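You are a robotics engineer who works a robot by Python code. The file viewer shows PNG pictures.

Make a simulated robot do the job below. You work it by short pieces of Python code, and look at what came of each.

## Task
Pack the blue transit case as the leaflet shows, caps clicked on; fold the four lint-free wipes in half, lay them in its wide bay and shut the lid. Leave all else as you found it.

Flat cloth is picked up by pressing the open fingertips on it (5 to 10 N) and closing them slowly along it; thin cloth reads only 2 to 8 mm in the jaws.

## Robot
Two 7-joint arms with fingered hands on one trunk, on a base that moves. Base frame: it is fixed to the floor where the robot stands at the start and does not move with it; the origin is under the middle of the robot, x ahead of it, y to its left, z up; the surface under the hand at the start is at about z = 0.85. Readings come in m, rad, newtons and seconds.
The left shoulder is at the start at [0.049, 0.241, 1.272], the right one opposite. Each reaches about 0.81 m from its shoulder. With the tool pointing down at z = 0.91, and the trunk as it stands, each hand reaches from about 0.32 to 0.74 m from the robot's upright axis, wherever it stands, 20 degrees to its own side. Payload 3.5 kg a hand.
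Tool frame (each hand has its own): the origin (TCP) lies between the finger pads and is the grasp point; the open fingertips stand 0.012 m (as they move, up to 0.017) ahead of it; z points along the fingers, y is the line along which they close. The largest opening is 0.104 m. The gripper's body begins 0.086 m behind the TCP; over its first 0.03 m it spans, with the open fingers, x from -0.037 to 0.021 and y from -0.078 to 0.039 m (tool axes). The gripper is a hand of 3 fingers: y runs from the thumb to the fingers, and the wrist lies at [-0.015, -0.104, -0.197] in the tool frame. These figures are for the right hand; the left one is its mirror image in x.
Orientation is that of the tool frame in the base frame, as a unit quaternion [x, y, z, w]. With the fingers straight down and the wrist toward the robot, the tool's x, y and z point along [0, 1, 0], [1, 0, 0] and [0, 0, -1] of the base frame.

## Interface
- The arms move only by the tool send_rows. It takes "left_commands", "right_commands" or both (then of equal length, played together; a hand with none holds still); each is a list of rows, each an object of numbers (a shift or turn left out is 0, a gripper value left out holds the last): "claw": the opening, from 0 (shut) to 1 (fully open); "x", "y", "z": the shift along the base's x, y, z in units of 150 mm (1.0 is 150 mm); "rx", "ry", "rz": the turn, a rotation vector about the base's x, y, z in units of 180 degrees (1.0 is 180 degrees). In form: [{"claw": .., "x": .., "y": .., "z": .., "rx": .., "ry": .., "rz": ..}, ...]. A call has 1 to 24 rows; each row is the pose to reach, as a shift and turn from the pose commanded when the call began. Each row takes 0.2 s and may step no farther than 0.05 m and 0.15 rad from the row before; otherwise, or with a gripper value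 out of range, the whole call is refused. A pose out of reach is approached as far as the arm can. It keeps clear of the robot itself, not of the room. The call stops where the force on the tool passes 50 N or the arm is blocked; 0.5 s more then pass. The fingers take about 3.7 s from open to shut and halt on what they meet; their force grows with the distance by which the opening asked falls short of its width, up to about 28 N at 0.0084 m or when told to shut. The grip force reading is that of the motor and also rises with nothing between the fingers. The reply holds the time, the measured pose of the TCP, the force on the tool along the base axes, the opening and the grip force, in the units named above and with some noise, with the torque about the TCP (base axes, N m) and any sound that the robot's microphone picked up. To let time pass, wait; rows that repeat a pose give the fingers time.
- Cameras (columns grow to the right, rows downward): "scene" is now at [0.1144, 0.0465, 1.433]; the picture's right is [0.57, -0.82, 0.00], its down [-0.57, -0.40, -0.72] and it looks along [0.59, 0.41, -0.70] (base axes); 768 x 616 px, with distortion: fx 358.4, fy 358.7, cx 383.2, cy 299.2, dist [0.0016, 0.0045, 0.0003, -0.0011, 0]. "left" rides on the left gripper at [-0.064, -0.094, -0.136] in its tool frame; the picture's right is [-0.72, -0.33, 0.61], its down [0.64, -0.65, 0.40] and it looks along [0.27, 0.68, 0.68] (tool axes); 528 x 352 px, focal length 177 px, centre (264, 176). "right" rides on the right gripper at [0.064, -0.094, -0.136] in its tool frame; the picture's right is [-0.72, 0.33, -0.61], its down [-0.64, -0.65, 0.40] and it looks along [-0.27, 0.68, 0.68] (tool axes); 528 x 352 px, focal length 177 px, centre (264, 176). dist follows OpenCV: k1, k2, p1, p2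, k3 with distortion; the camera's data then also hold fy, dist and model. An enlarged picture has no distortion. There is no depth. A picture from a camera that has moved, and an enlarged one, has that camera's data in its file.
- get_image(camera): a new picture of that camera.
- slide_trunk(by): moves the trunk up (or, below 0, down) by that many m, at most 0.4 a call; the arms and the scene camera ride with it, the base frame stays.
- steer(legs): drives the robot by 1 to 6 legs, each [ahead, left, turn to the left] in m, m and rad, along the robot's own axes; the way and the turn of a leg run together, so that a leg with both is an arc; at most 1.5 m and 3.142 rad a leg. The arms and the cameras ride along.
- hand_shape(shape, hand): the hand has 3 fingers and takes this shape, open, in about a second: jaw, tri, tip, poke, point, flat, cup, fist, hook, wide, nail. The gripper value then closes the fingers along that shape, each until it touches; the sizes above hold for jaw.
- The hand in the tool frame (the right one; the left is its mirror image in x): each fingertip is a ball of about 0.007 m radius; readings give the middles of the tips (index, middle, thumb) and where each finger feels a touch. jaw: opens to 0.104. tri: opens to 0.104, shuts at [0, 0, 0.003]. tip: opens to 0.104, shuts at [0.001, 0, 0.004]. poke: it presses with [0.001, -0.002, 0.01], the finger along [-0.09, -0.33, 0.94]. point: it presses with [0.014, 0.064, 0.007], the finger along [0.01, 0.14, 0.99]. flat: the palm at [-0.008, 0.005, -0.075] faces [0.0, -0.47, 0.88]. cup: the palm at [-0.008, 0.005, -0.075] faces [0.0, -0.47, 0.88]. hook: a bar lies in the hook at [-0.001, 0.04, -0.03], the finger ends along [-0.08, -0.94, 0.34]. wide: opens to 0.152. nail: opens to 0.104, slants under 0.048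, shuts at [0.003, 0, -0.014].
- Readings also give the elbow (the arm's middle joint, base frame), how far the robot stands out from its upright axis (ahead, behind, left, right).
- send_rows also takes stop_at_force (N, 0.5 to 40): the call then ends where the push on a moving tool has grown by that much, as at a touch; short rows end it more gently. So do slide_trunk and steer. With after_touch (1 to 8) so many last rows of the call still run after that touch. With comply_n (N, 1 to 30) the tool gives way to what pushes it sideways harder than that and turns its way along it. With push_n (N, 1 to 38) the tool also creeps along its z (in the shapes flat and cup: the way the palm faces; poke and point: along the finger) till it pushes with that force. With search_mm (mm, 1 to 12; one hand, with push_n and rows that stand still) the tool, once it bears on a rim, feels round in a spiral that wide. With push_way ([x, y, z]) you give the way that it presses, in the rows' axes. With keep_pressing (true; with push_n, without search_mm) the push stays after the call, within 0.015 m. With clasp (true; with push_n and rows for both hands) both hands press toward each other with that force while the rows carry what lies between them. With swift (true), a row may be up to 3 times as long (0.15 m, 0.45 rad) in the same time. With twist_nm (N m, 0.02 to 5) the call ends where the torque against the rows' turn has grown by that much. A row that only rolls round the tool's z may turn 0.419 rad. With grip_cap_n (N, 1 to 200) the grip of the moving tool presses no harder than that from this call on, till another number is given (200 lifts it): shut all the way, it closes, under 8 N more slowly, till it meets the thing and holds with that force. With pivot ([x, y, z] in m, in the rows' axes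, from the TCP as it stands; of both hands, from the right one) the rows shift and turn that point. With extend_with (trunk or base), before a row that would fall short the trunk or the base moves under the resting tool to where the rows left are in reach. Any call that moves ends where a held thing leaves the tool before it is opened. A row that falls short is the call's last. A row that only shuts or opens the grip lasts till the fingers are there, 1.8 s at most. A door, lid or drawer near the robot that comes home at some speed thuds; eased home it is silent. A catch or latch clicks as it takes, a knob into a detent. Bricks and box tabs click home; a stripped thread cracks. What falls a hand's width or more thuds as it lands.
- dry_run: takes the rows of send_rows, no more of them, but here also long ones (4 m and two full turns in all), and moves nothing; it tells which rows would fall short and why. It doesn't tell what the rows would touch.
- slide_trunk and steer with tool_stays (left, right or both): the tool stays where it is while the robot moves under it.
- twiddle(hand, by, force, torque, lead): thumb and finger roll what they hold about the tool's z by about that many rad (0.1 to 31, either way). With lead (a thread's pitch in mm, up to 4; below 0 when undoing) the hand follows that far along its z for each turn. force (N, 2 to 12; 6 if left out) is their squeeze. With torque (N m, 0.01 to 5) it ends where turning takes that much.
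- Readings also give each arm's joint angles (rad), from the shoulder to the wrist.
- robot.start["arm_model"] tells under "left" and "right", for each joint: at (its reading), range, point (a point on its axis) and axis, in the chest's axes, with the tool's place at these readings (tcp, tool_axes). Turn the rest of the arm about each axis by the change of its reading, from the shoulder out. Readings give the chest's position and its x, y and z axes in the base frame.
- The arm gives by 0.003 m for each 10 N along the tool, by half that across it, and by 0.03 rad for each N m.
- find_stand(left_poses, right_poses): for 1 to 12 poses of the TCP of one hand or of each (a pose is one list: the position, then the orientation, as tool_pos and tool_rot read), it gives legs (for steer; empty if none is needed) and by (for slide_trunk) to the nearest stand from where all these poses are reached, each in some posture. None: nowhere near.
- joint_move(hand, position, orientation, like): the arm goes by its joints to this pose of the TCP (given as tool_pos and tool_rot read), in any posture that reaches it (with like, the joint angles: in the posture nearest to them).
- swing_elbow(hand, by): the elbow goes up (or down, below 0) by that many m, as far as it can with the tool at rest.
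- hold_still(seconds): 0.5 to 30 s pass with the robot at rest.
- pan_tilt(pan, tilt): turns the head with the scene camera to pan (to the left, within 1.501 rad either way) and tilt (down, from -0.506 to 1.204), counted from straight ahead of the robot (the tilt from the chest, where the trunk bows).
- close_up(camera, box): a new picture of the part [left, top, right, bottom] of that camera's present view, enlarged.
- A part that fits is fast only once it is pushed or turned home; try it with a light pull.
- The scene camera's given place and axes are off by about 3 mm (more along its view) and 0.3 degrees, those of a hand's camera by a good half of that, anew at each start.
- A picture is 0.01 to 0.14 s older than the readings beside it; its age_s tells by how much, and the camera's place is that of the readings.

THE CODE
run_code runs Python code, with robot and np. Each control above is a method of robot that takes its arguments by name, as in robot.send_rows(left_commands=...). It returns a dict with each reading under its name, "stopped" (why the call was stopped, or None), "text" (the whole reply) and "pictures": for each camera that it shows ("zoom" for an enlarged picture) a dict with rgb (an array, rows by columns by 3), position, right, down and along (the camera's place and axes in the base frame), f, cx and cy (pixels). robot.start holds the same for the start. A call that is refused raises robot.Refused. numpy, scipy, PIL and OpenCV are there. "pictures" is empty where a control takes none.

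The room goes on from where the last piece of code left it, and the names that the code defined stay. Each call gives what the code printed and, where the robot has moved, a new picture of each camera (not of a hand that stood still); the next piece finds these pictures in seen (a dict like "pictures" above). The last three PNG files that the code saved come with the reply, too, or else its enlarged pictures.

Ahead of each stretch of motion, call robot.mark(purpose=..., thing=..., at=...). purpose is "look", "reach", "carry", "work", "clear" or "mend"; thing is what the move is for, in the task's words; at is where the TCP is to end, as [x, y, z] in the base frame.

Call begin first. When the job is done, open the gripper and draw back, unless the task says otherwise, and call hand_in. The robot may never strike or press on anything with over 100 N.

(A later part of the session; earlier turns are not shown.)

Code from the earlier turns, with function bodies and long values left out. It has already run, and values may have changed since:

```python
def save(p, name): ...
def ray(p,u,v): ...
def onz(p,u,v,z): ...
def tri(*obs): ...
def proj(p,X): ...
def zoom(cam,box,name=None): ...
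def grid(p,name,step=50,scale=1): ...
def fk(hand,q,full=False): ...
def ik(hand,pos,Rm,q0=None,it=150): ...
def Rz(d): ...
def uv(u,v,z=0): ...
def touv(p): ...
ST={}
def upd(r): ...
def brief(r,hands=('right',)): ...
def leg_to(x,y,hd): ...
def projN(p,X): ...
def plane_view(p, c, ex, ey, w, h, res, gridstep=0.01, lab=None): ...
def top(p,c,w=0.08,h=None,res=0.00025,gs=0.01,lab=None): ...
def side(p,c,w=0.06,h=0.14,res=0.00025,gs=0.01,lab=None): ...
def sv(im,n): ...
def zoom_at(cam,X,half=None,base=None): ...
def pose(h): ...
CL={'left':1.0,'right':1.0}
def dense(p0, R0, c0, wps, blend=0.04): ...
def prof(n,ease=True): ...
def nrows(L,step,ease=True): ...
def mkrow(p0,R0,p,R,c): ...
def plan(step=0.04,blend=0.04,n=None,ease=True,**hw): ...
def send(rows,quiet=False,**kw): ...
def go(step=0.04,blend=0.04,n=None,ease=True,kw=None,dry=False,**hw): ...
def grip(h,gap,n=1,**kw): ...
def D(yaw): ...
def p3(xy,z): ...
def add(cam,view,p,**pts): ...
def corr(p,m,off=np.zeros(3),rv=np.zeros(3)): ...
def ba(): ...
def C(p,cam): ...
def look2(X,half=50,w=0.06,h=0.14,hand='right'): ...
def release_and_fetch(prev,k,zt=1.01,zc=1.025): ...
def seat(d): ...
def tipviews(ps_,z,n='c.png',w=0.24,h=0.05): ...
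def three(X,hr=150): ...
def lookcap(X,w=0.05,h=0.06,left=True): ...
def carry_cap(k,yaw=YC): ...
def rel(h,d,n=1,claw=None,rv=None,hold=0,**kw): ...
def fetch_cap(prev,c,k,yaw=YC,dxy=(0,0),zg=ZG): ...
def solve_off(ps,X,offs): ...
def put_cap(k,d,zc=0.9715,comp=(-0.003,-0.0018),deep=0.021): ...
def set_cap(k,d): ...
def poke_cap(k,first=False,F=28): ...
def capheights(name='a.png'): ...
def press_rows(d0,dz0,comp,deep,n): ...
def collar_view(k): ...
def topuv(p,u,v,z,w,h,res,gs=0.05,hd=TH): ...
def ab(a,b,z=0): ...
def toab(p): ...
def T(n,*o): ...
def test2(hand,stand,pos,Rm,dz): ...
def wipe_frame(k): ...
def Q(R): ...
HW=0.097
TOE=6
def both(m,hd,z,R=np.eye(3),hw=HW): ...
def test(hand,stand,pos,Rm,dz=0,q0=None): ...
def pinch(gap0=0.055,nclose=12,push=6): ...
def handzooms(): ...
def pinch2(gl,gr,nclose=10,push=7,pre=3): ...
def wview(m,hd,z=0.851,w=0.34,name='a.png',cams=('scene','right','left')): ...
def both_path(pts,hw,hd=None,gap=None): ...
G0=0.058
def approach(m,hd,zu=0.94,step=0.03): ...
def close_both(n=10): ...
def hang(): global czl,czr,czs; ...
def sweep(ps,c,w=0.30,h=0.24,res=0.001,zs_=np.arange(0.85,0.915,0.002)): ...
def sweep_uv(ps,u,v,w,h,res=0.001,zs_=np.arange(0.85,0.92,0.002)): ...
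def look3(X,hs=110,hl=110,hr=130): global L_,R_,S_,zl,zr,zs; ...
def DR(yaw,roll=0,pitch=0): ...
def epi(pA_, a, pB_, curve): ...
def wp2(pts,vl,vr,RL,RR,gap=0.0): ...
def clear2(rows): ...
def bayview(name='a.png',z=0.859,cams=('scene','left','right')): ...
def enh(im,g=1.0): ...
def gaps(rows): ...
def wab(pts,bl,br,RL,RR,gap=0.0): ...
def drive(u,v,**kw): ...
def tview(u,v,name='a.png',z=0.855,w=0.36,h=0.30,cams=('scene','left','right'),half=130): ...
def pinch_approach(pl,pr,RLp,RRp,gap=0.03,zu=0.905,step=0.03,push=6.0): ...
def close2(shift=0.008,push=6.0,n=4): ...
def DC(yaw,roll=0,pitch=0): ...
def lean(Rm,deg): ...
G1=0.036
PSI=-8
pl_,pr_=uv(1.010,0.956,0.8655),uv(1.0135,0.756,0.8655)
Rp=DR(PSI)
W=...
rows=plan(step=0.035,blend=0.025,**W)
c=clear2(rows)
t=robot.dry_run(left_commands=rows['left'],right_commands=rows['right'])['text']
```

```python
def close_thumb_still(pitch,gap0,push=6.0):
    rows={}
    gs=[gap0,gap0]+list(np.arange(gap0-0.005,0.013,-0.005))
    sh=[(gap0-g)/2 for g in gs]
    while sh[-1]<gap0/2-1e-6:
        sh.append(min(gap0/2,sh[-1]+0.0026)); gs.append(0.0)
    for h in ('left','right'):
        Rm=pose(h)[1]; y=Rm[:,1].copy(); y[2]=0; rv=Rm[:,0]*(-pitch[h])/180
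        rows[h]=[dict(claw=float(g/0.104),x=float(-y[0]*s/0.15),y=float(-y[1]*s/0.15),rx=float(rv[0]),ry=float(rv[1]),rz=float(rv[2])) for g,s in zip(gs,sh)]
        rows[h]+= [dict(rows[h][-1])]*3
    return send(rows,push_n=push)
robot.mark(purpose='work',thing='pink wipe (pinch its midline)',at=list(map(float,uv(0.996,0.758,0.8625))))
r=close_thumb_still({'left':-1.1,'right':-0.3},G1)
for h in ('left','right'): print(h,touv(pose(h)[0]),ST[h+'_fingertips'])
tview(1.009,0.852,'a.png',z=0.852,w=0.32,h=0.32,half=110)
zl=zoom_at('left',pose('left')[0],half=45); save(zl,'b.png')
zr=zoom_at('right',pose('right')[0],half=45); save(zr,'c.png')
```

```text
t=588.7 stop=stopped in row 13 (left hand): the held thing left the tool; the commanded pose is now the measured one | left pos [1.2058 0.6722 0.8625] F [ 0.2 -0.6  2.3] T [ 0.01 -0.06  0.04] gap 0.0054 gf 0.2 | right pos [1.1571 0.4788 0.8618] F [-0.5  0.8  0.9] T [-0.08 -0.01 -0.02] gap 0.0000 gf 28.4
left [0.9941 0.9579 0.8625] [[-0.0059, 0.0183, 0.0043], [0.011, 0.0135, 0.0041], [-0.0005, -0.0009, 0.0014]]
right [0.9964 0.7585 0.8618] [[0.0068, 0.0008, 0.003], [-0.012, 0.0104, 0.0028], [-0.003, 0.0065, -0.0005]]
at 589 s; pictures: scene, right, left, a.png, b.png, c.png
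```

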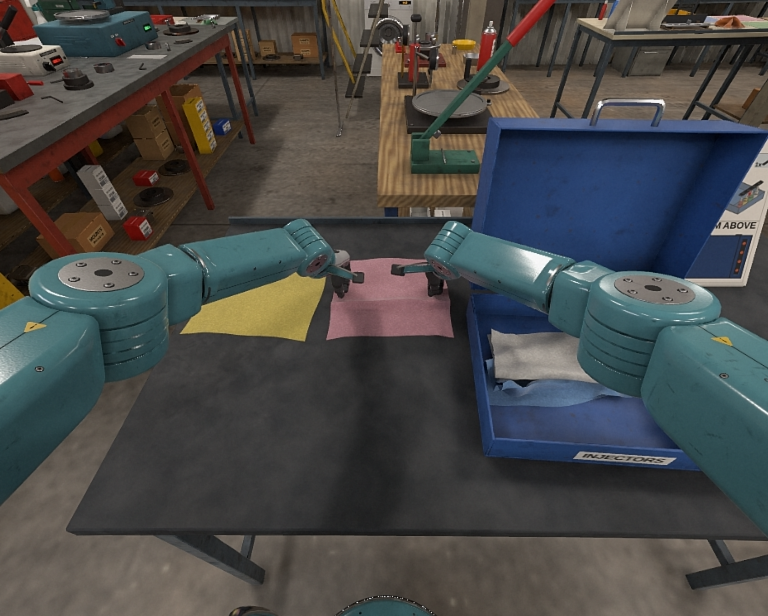

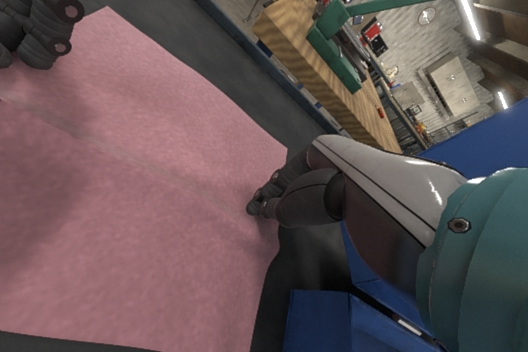

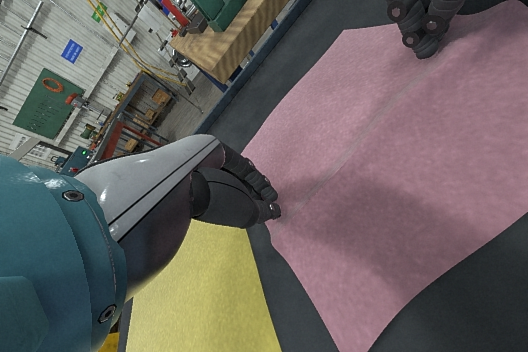

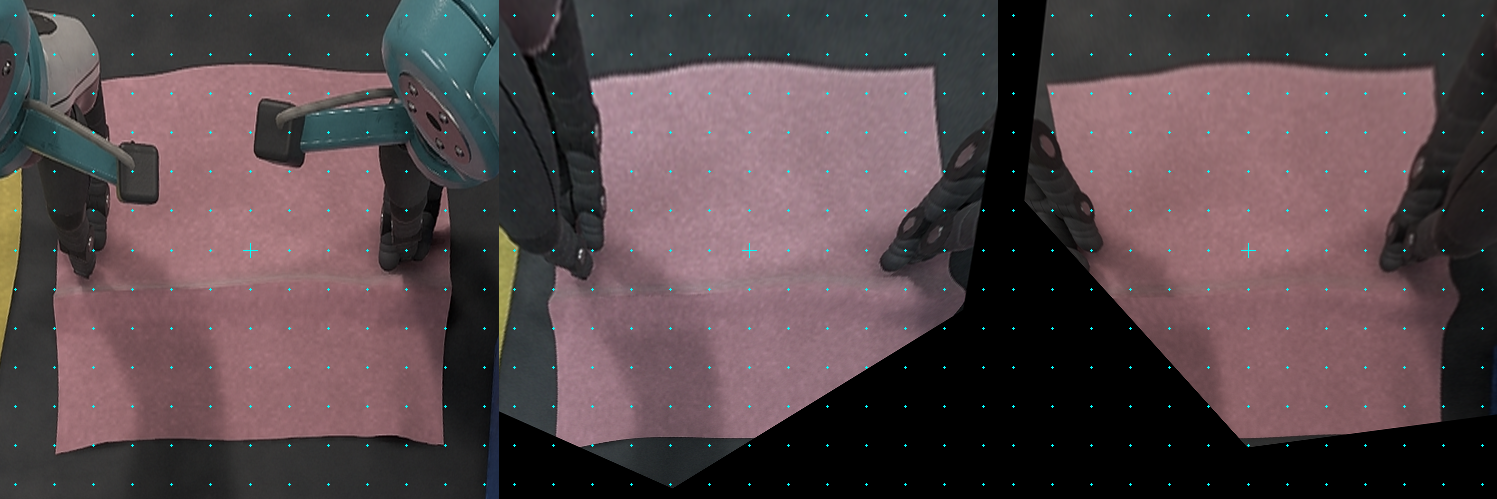

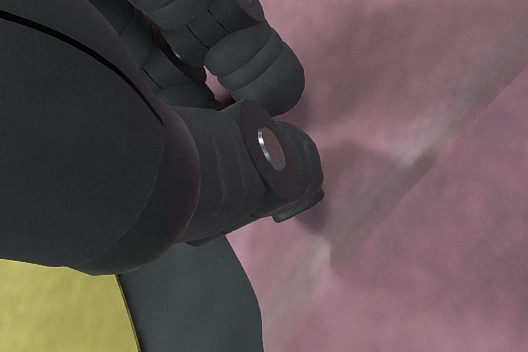

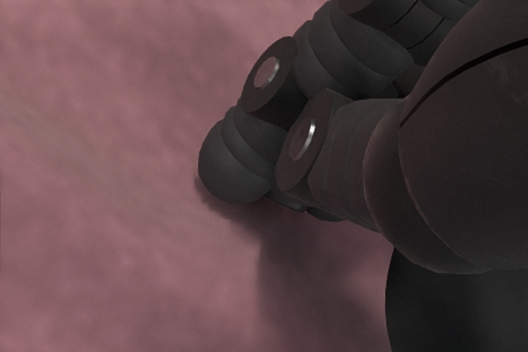

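```python
P={c:C(robot.get_image(camera=c)['pictures'][c],c) for c in ('scene','left','right')}
def tv(x,y,u0=1.009,v0=0.852,z=0.852,res=0.32/500,n=250): return uv(u0-(y-n)*res,v0-(x-n)*res,z)
def tvT(name,*o):
    return T(name,*[(P[c],*proj(P[c],tv(x,y))) for c,x,y in o])
tvT('ridgeL',('scene',53,296),('left',49,310))
tvT('ridgeR',('scene',451,290),('right',461,297),('left',466,300))
zs=zoom_at('scene',uv(0.99,0.852,0.86),half=80); save(zs,'a.png')
zl=zoom_at('left',uv(0.97,0.975,0.86),half=70); save(zl,'b.png')
zr=zoom_at('right',uv(0.97,0.73,0.86),half=70); save(zr,'c.png')
```

```text
ridgeL [1.1796 0.6955 0.8684] ab [0.9002 1.0319 0.8684] uv [0.9628 0.9738 0.8684] [0.0011, 0.0011]
ridgeR [1.1262 0.4532 0.8621] ab [0.9259 0.7851 0.8621] uv [0.9731 0.7259 0.8621] [0.0004, 0.0012, 0.0016]
at 589 s; pictures: a.png, b.png, c.png
```

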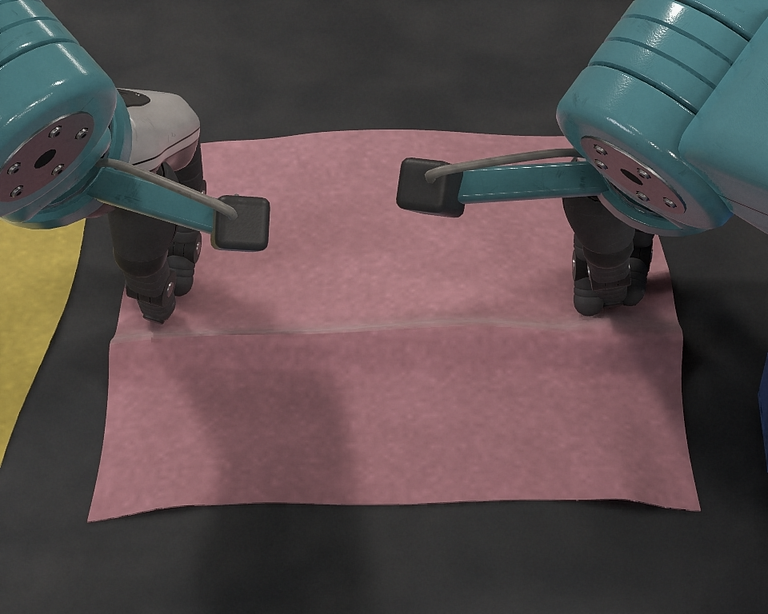

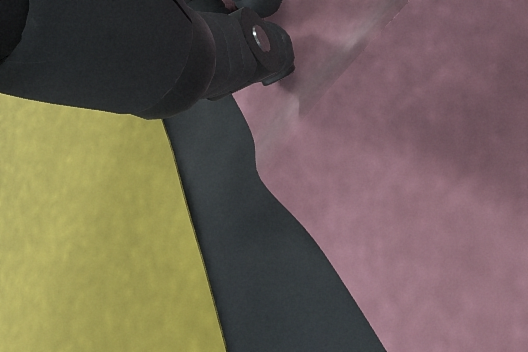

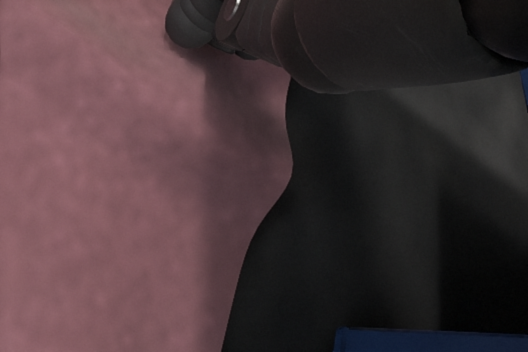

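```python
G2=0.058
pl_,pr_=uv(0.994,0.955,0.8655),uv(1.003,0.757,0.8655)
RLp,RRp=DR(PSI,0,-0.4),DR(PSI,0,0.2)
robot.mark(purpose='mend',thing='pink wipe (grip again)',at=list(map(float,pr_)))
CL['left']=0.006/0.104; CL['right']=0.0
W=dict(left=[(p3(pose('left')[0],0.874),RLp,0.012),(p3(pl_,0.886),RLp,0.04),(p3(pl_,0.887),RLp,G2)],right=[(p3(pose('right')[0],0.874),RRp,0.012),(p3(pr_,0.886),RRp,0.04),(p3(pr_,0.887),RRp,G2)])
rows=plan(step=0.006,blend=0.005,**W)
for h in rows: rows[h]+=[dict(rows[h][-1])]*2
print(len(rows['left']),min(clear2(rows))); send(rows)
r=go(left=[(pl_,RLp,G2)],right=[(pr_,RRp,G2)],step=0.01)
T0={h:np.array(ST[h+'_wrist_torque']) for h in('left','right')}
rr=[dict(claw=G2/0.104)]*4
r=send({'left':rr,'right':rr},push_n=7.5)
for h in T0: print(h,touv(pose(h)[0]),ST[h+'_fingertips'],np.round((np.array(ST[h+'_wrist_torque'])-T0[h])@pose(h)[1],3),r.get(h+'_touch'))
tview(1.009,0.852,'a.png',z=0.852,w=0.32,h=0.32,half=110)
```

```text
8 0.075
t=590.9 stop=None | left pos [1.2046 0.6696 0.8861] F [ 0.  -0.8 -0.5] T [ 0.1  -0.04  0.04] gap 0.0572 gf 0.1 | right pos [1.164  0.4756 0.8868] F [-0.6  0.2 -0.2] T [-0.03 -0.09 -0.01] gap 0.0565 gf 0.0
t=591.9 stop=None | left pos [1.2047 0.6693 0.8646] F [-0.3 -1.   0.3] T [ 0.18 -0.01  0.1 ] gap 0.0572 gf 0.0 | right pos [1.1628 0.4753 0.8655] F [-0.2  0.1 -0.1] T [-0.06  0.   -0.03] gap 0.0569 gf 0.0
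t=593.4 stop=None | left pos [1.2057 0.6692 0.8626] F [-1.7  1.4  9.5] T [ 0.   -0.23  0.08] gap 0.0576 gf 0.0 | right pos [1.1632 0.4749 0.8628] F [ 0.2 -1.3  7.6] T [0.01 0.14 0.01] gap 0.0590 gf 0.0
left [0.9948 0.955  0.8626] [[-0.0059, 0.0347, 0.0044], [0.0114, 0.0347, 0.0039], [-0.0002, -0.0366, 0.0036]] [-0.272 -0.083  0.018] None
right [1.0033 0.7563 0.8628] [[0.0059, 0.0363, 0.0049], [-0.0119, 0.0352, 0.0044], [0.0, -0.0368, 0.0032]] [ 0.156  0.01  -0.04 ] None
at 593 s; pictures: scene, right, left, a.png
```

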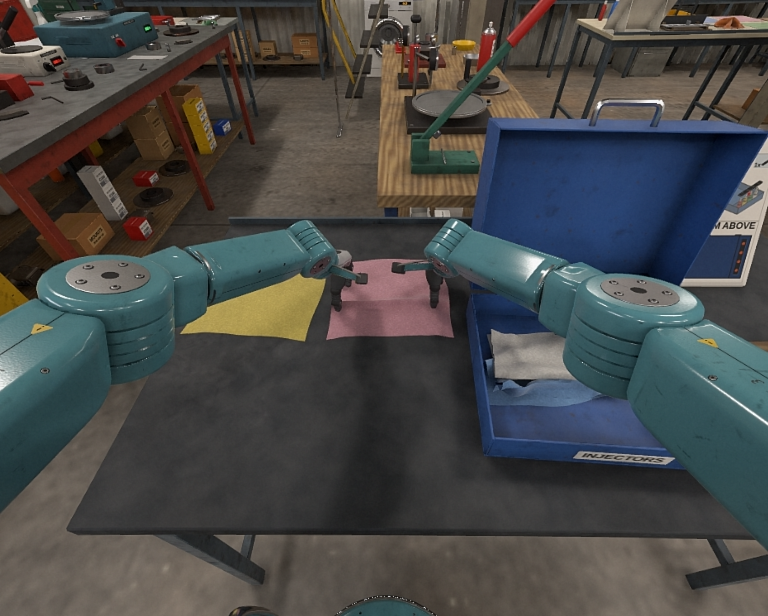

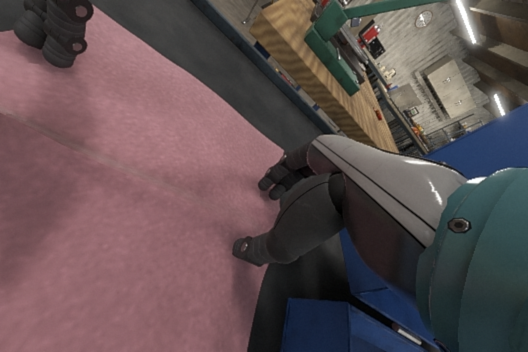

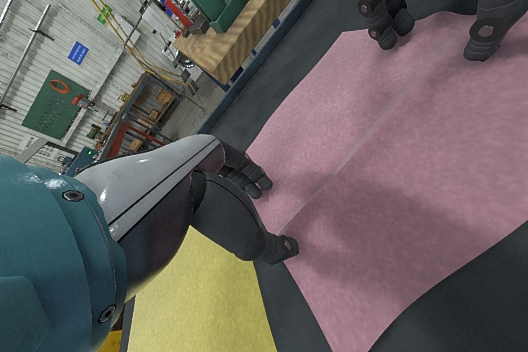

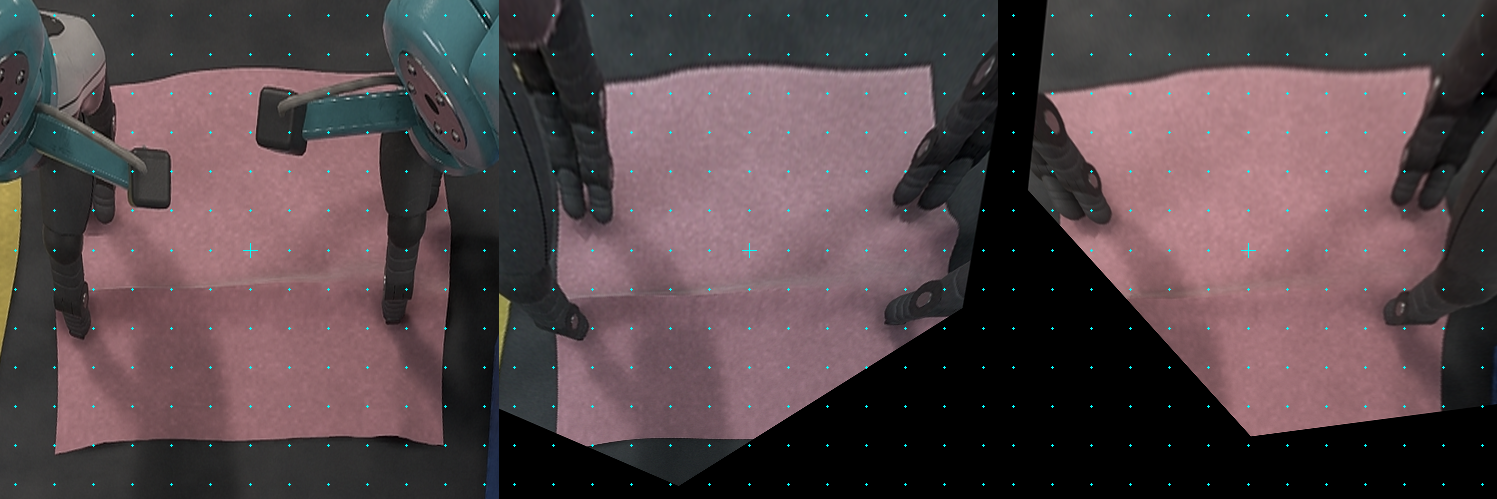

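```python
def close_shift(pitch,shift,push=7.5,nsh=7):
    rows={}
    for h in ('left','right'):
        Rm=pose(h)[1]; y=Rm[:,1].copy(); y[2]=0; rv=Rm[:,0]*(-pitch[h])/180
        mk=lambda g,s:dict(claw=float(g),x=float(-y[0]*s/0.15),y=float(-y[1]*s/0.15),rx=float(rv[0]),ry=float(rv[1]),rz=float(rv[2]))
        s_=shift[h]
        rows[h]=[mk(CL[h],0)]*2+[mk(0,s_*(i+1)/nsh) for i in range(nsh)]+[mk(0,s_)]*6
    return send(rows,push_n=push)
robot.mark(purpose='work',thing='pink wipe (pinch its midline)',at=list(map(float,uv(0.992,0.758,0.8625))))
r=close_shift({'left':0.75,'right':0.0},{'left':0.011,'right':0.011})
for h in ('left','right'): print(h,touv(pose(h)[0]),ST[h+'_fingertips'],r.get(h+'_touch'))
tview(1.009,0.852,'a.png',z=0.852,w=0.32,h=0.32,half=110)
zl=zoom_at('left',pose('left')[0],half=55); save(zl,'b.png')
zr=zoom_at('right',pose('right')[0],half=55); save(zr,'c.png')
```

```text
t=597.0 stop=None | left pos [1.1938 0.6711 0.8609] F [-3.4 -4.4  6.5] T [ 0.09 -0.11  0.08] gap 0.0094 gf 28.1 | right pos [1.1531 0.4807 0.8611] F [0.6 1.2 7.5] T [ 0.03 -0.02  0.06] gap 0.0151 gf 28.1 | right_touch: [[0.0084, 0.0112, 0.0113], None, None]
left [0.9828 0.9538 0.8609] [[-0.0074, 0.0053, 0.0037], [0.0112, 0.0109, 0.0003], [0.0024, 0.0004, -0.0018]] None
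right [0.9921 0.7593 0.8611] [[0.0039, 0.0112, 0.0025], [-0.0117, 0.0172, 0.0016], [-0.0001, 0.0003, -0.0019]] [[0.0084, 0.0112, 0.0113], None, None]
at 598 s; pictures: scene, right, left, a.png, b.png, c.png
```

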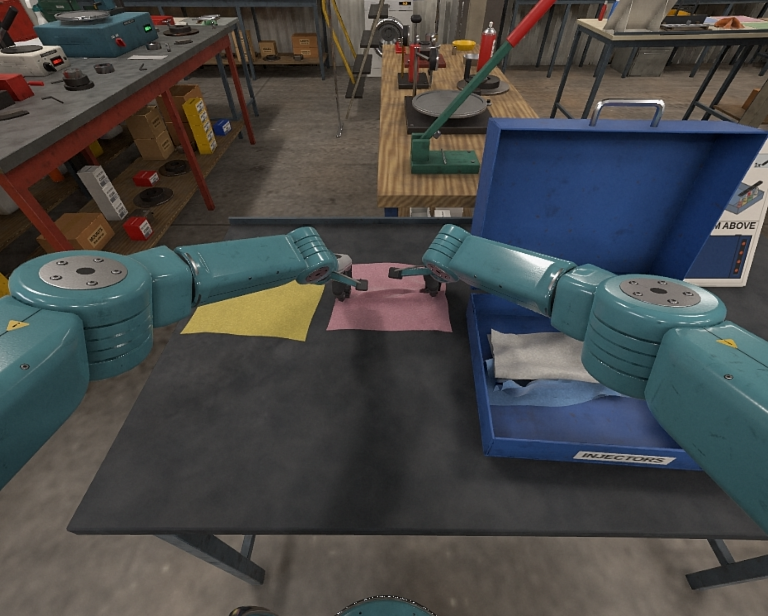

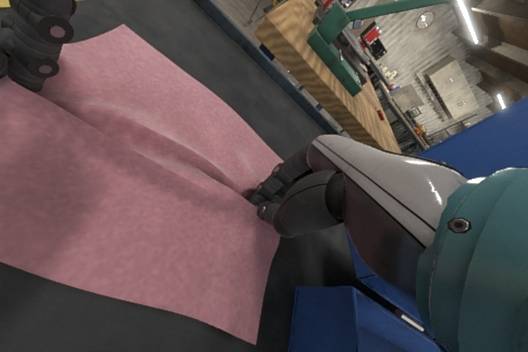

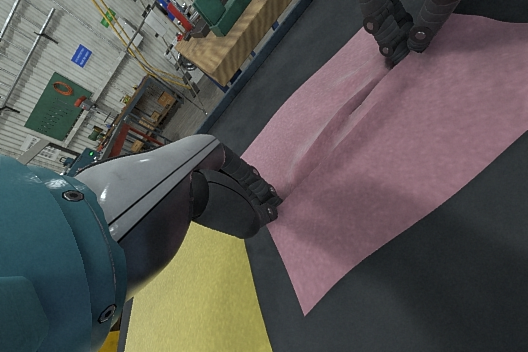

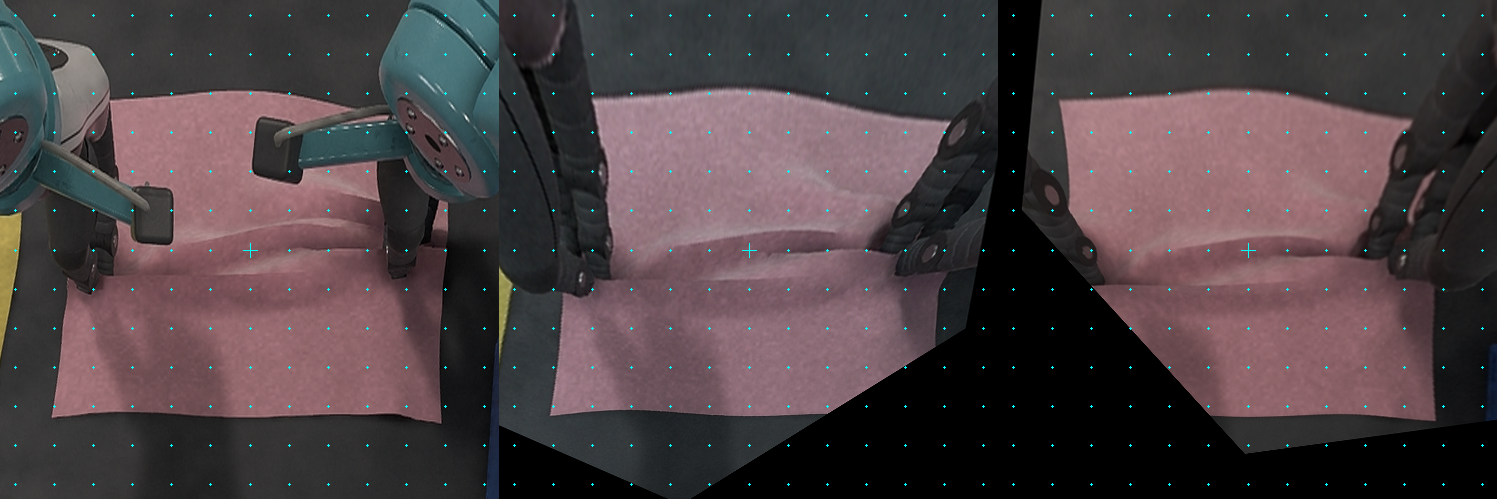

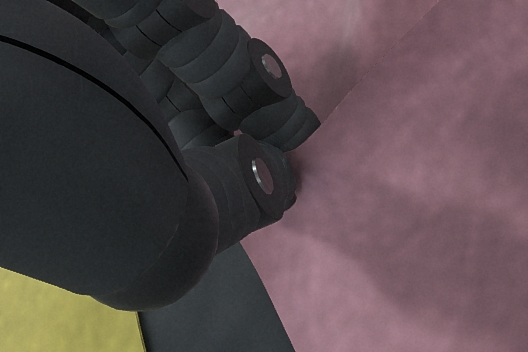

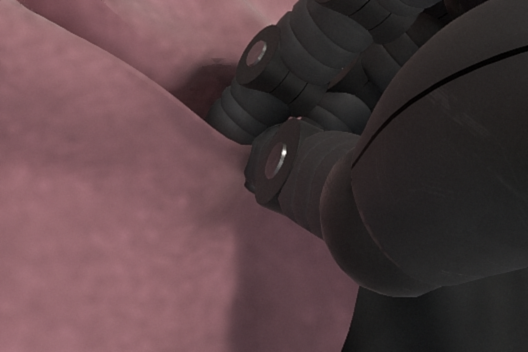

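```python
zs=zoom_at('scene',uv(0.99,0.852,0.86),half=80); save(zs,'a.png')
zl=zoom_at('left',uv(0.998,0.76,0.86),half=60); save(zl,'b.png')
zr=zoom('right',[0,10,170,123]); save(zr,'c.png')
```

```text
at 598 s; pictures: a.png, b.png, c.png
```

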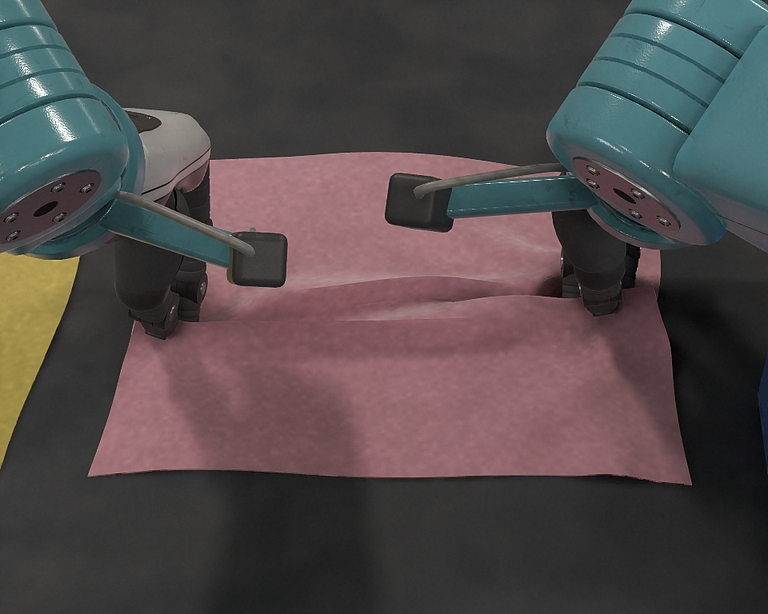

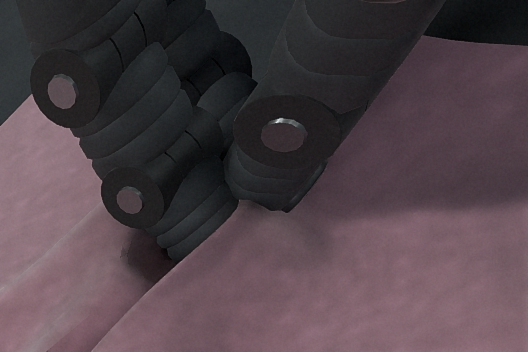

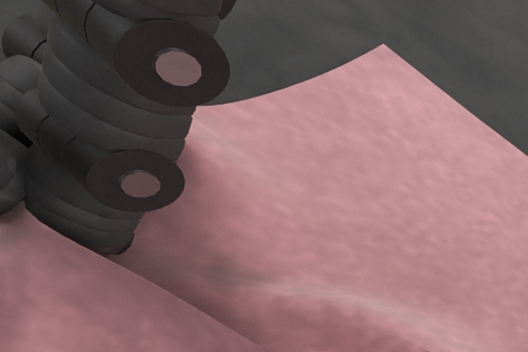

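```python
robot.mark(purpose='carry',thing='pink wipe',at=list(map(float,uv(0.99,0.76,0.91))))
r=go(left=[(uv(0.983,0.953,0.91),DR(PSI),0)],right=[(uv(0.99,0.76,0.91),DR(PSI),0)],step=0.012)
for h in ('left','right'): print(h,touv(pose(h)[0]),ST[h+'_fingertips'],r.get(h+'_touch'))
tview(1.009,0.852,'a.png',z=0.852,w=0.32,h=0.32,half=110)
zs=zoom_at('scene',uv(0.99,0.852,0.86),half=80); save(zs,'b.png')
```

```text
t=599.9 stop=None | left pos [1.1933 0.6701 0.9063] F [-1.2 -5.1 -0.1] T [ 0.05 -0.03  0.05] gap 0.0011 gf 28.3 | right pos [1.1514 0.4845 0.9052] F [ 0.9  5.  -0.4] T [-0.06 -0.01 -0.03] gap 0.0065 gf 28.1
left [0.9825 0.9527 0.9063] [[-0.0072, 0.0039, 0.0034], [0.01, 0.0089, 0.0028], [0.0032, 0.0003, 0.0002]] None
right [0.9894 0.7625 0.9052] [[0.0066, 0.0067, 0.0026], [-0.0112, 0.017, 0.0019], [-0.0045, 0.0053, -0.0024]] None
at 600 s; pictures: scene, right, left, a.png, b.png
```

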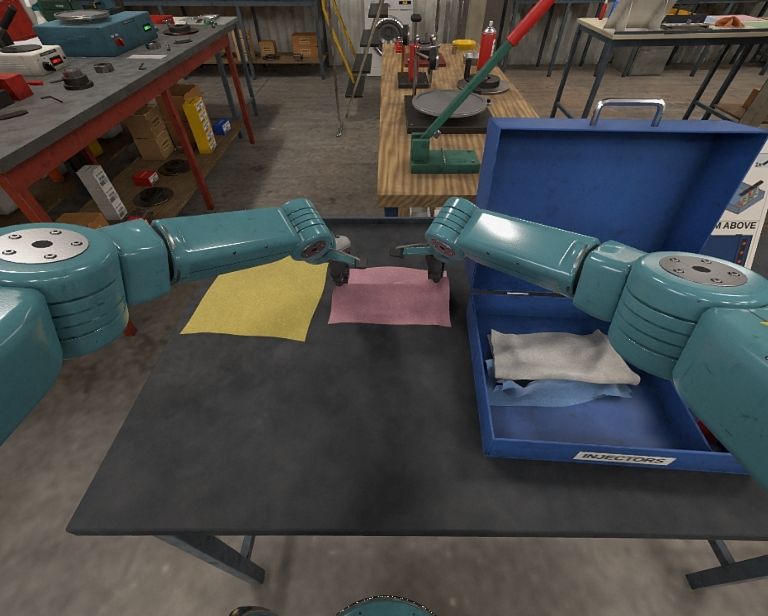

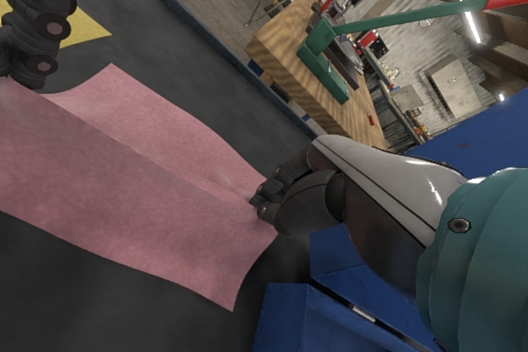

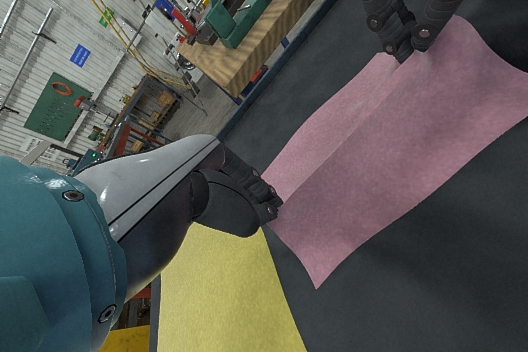

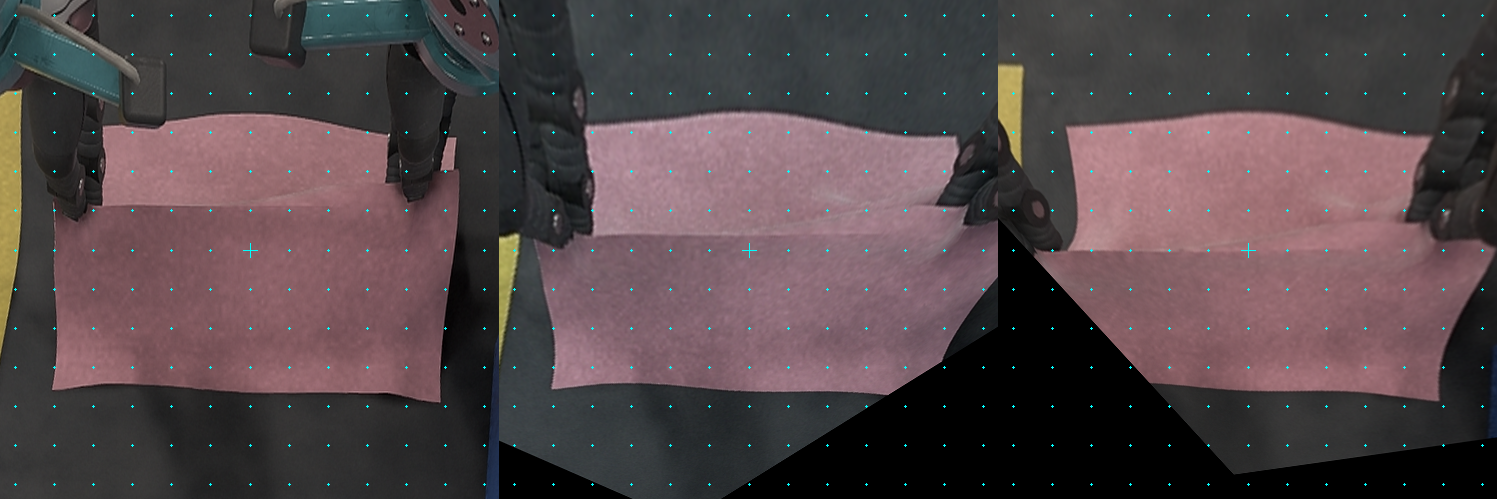

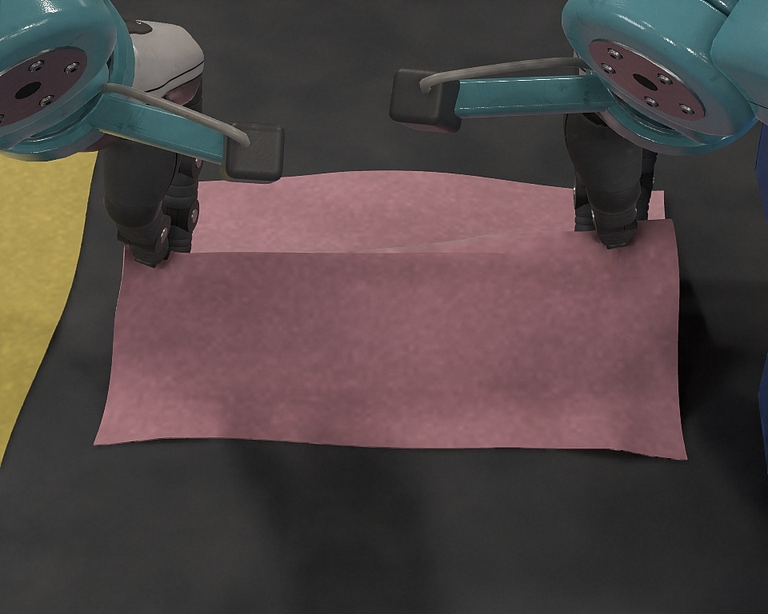

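```python
robot.mark(purpose='mend',thing='pink wipe (left grip off the midline)',at=list(map(float,uv(0.99,0.951,0.88))))
r=go(left=[(uv(0.986,0.950,0.882),DR(PSI),0)],right=[(uv(0.99,0.762,0.89),DR(PSI),0)],step=0.012)
r=grip('left',0.04,n=2)
tview(1.009,0.852,'a.png',z=0.852,w=0.32,h=0.32,half=110)
zs=zoom_at('scene',uv(0.99,0.92,0.86),half=50); save(zs,'b.png')
zl=zoom_at('left',uv(0.99,0.955,0.865),half=70); save(zl,'c.png')
```

```text
t=600.8 stop=None | left pos [1.1969 0.6671 0.8821] F [-1.  -4.5  0.8] T [0.09 0.   0.08] gap 0.0011 gf 27.8 | right pos [1.1516 0.4839 0.8907] F [ 1.2  3.4 -0.1] T [0.04 0.07 0.03] gap 0.0065 gf 28.1
t=602.2 stop=None | left pos [1.198  0.6698 0.8817] F [-0.5 -0.6  0. ] T [ 0.09 -0.08  0.08] gap 0.0396 gf 0.0
at 602 s; pictures: scene, right, left, a.png, b.png, c.png
```

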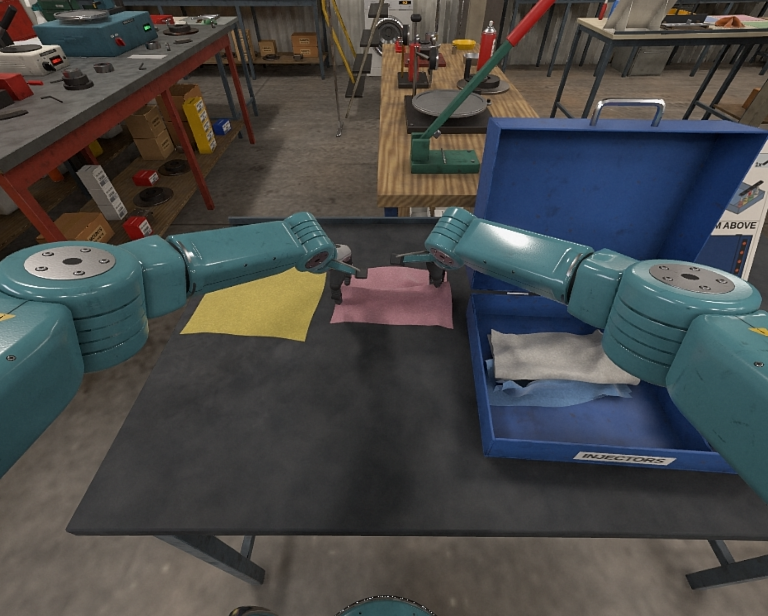

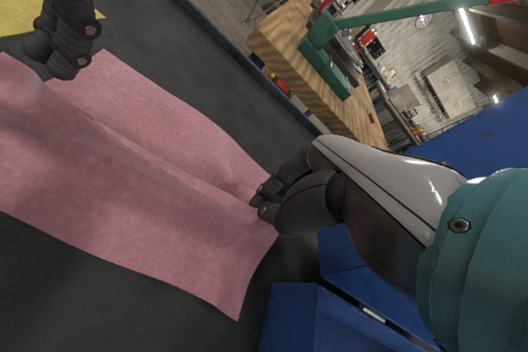

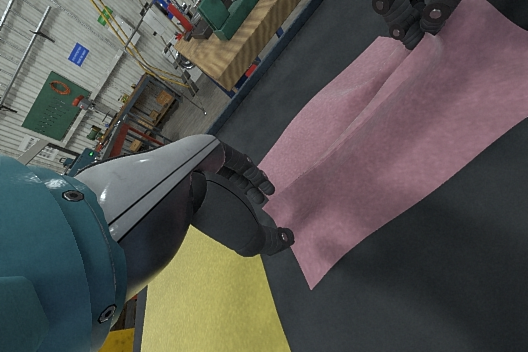

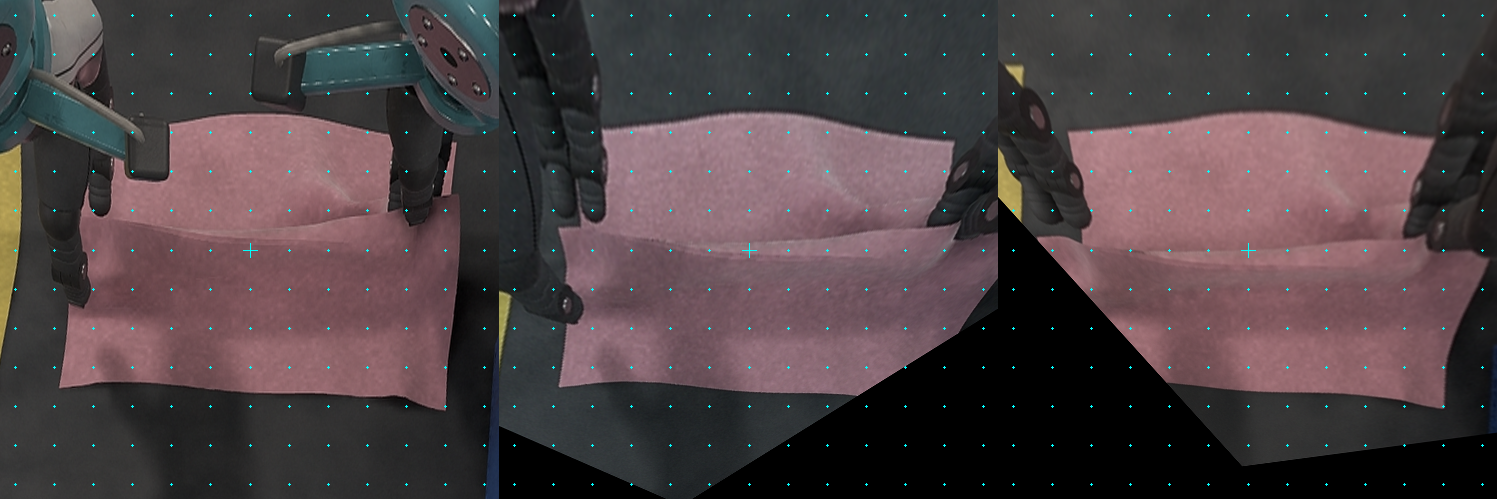

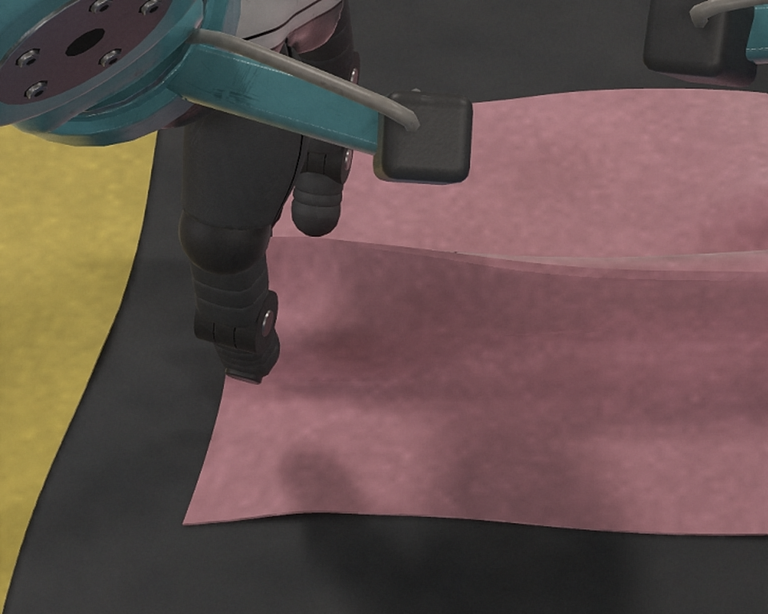

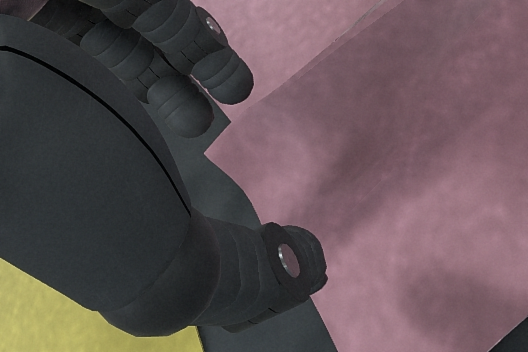

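```python
P={c:C(robot.get_image(camera=c)['pictures'][c],c) for c in ('scene','left','right')}
zr=zoom('right',[0,20,132,108]); save(zr,'a.png'); R_=C(zr,'right'); L_=C(zl,'left'); S_=C(zs,'scene')
tvT('crestL',('left',61,227),('right',42,237))
for q in [(280,237),(350,240),(455,253),(550,268),(700,272)]:
    b=epi(S_,q,L_,[(204,153),(232,122),(300,72),(340,40),(385,0),(450,-50),(550,-130)]); print(q,round(b[0],4),touv(b[1]),b[2])
for n,q in (('nearL',(60,387)),('nearR',(445,410)),('farL',(70,131)),('farR',(456,142))): print(n,touv(tv(*q)))
```

```text
crestL [1.2116 0.6736 0.8806] ab [0.9375 1.0212 0.8806] uv [0.9993 0.9608 0.8806] [0.0002, 0.0002]
(280, 237) 0.0 [0.9934 0.9513 0.8865] [222.2  132.85]
(350, 240) 0.0 [0.9848 0.9311 0.8934] [276.2  89.5]
(455, 253) 0.0 [0.9825 0.903  0.8908] [369.25  14.  ]
(550, 268) 0.0001 [0.984  0.8777 0.8836] [455. -54.]
(700, 272) 0.0049 [1.0032 0.8386 0.8576] [ 550. -130.]
nearL [0.9213 0.9736 0.852 ]
nearR [0.9066 0.7272 0.852 ]
farL [1.0852 0.9672 0.852 ]
farR [1.0781 0.7202 0.852 ]
at 602 s; pictures: a.png
```

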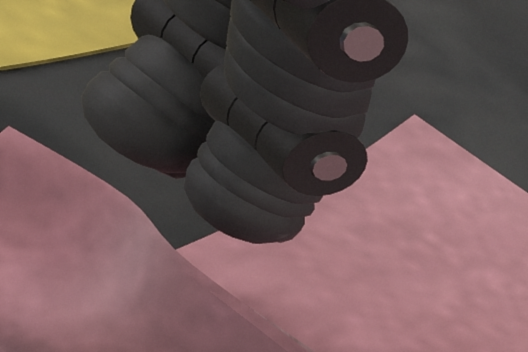

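```python
RLp=DR(PSI,0,-0.15)
robot.mark(purpose='mend',thing='pink wipe (spread the left pleat)',at=list(map(float,uv(0.988,0.947,0.863))))
r=go(left=[(uv(0.988,0.947,0.8655),RLp,0.048)],step=0.007)
T0=np.array(ST['left_wrist_torque'])
r=send({'left':[dict(claw=0.048/0.104)]*3},push_n=7.0)
print(touv(pose('left')[0]),np.round((np.array(ST['left_wrist_torque'])-T0)@pose('left')[1],3),r.get('left_touch'))
r=send({'left':[dict(claw=g/0.104) for g in np.linspace(0.053,0.10,10)]+[dict(claw=0.10/0.104)]},push_n=7.0)
print(touv(pose('left')[0]),np.round((np.array(ST['left_wrist_torque'])-T0)@pose('left')[1],3),r.get('left_touch'),ST['left_fingertips'])
tview(1.009,0.852,'a.png',z=0.852,w=0.32,h=0.32,half=110)
zs=zoom_at('scene',uv(0.99,0.92,0.86),half=50); save(zs,'b.png')
zl=zoom_at('left',uv(0.99,0.955,0.865),half=70); save(zl,'c.png')
```

```text
t=603.2 stop=None | left pos [1.1974 0.6632 0.8656] F [-0.1 -0.1  0.6] T [0.05 0.02 0.03] gap 0.0468 gf 0.0
t=604.4 stop=None | left pos [1.1979 0.6627 0.8624] F [-0.6  1.4  7.5] T [ 0.03 -0.1   0.1 ] gap 0.0475 gf 0.2
[0.9889 0.9467 0.8624] [-0.118  0.029 -0.07 ] None
t=608.4 stop=None | left pos [1.1973 0.6617 0.8612] F [-2.8  0.7  7.8] T [-0.02 -0.36  0.04] gap 0.0983 gf 0.1
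[0.9885 0.9456 0.8612] [-0.377  0.086 -0.01 ] None [[-0.0064, 0.0558, 0.0037], [0.0104, 0.0595, 0.0037], [0.0, -0.0584, 0.0022]]
at 608 s; pictures: scene, left, a.png, b.png, c.png
```

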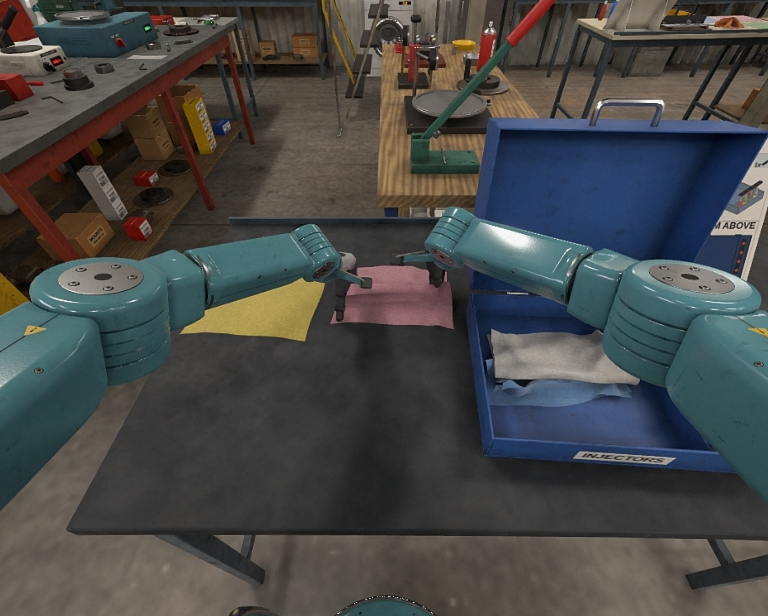

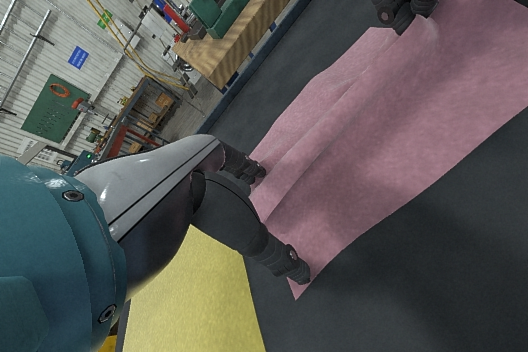

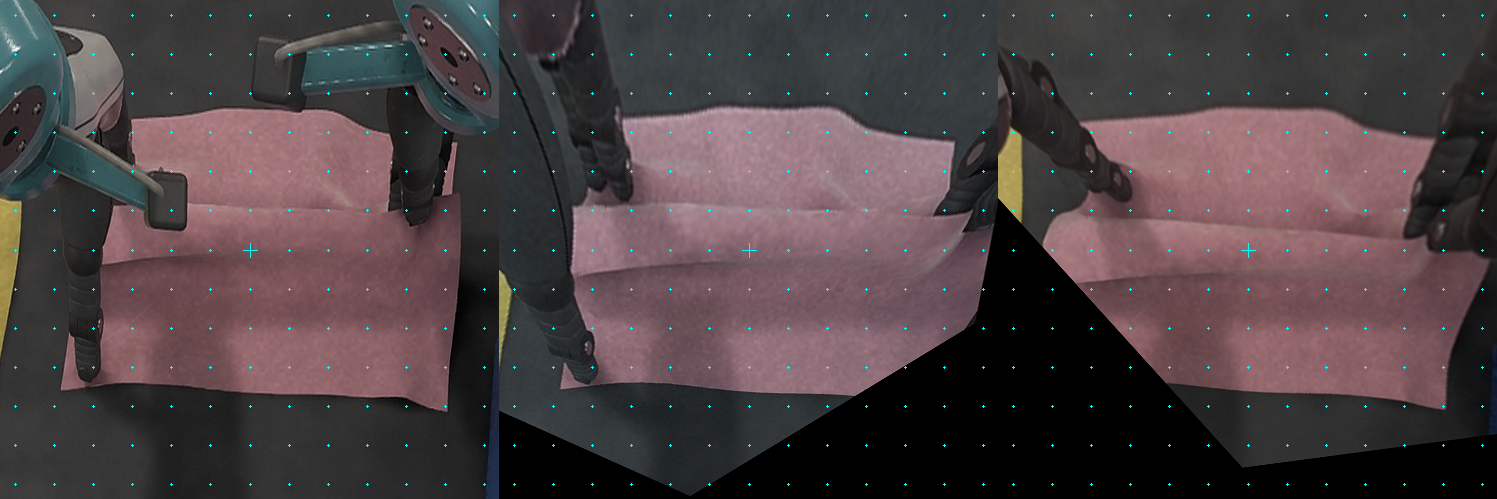

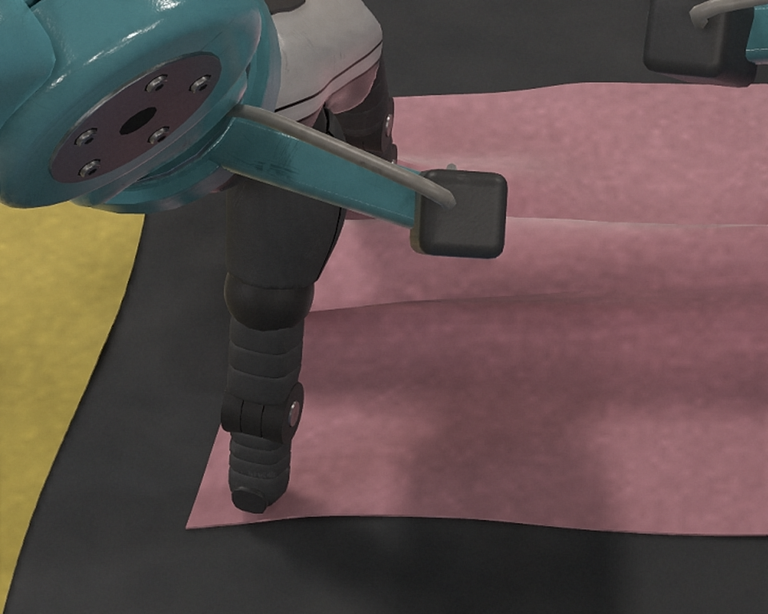

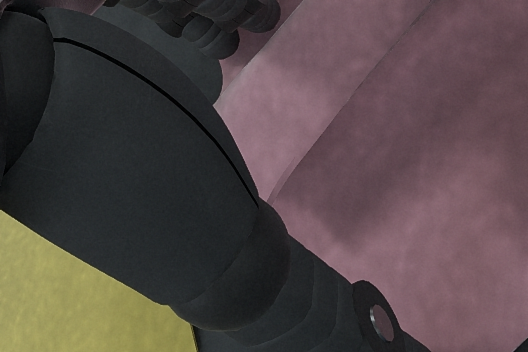

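```python
P={c:C(robot.get_image(camera=c)['pictures'][c],c) for c in ('scene','left','right')}
def tvE(name,c1,q,c2,curve):
    b=epi(P[c1],proj(P[c1],tv(*q)),P[c2],[proj(P[c2],tv(*k)) for k in curve]); print(name,round(b[0],4),touv(b[1])); return b[1]
tvE('near crest','scene',(112,262),'left',[(75,277),(101,272),(150,266),(200,262)])
tvE('near crest','scene',(112,262),'right',[(80,284),(102,281),(150,277),(200,274)])
tvE('near crest','scene',(160,256),'left',[(75,277),(101,272),(150,266),(200,262)])
tvE('far crest','scene',(118,207),'left',[(75,206),(101,205),(150,203),(200,205)])
tvE('far crest','scene',(118,207),'right',[(50,225),(75,213),(102,213),(150,219),(200,224)])
tvE('far crest','scene',(195,205),'right',[(50,225),(75,213),(102,213),(150,219),(200,224)])
zr=zoom('right',[0,10,200,143]); save(zr,'a.png')
```

```text
near crest 0.0001 [0.9742 0.9365 0.8791]
near crest 0.0001 [0.9761 0.9367 0.8772]
near crest 0.0001 [0.9775 0.9071 0.8795]
far crest 0.0001 [0.3126 0.843  1.5314]
far crest 0.0001 [1.0231 0.9347 0.8645]
far crest 0.0001 [1.0066 0.8857 0.8811]
at 608 s; pictures: a.png
```

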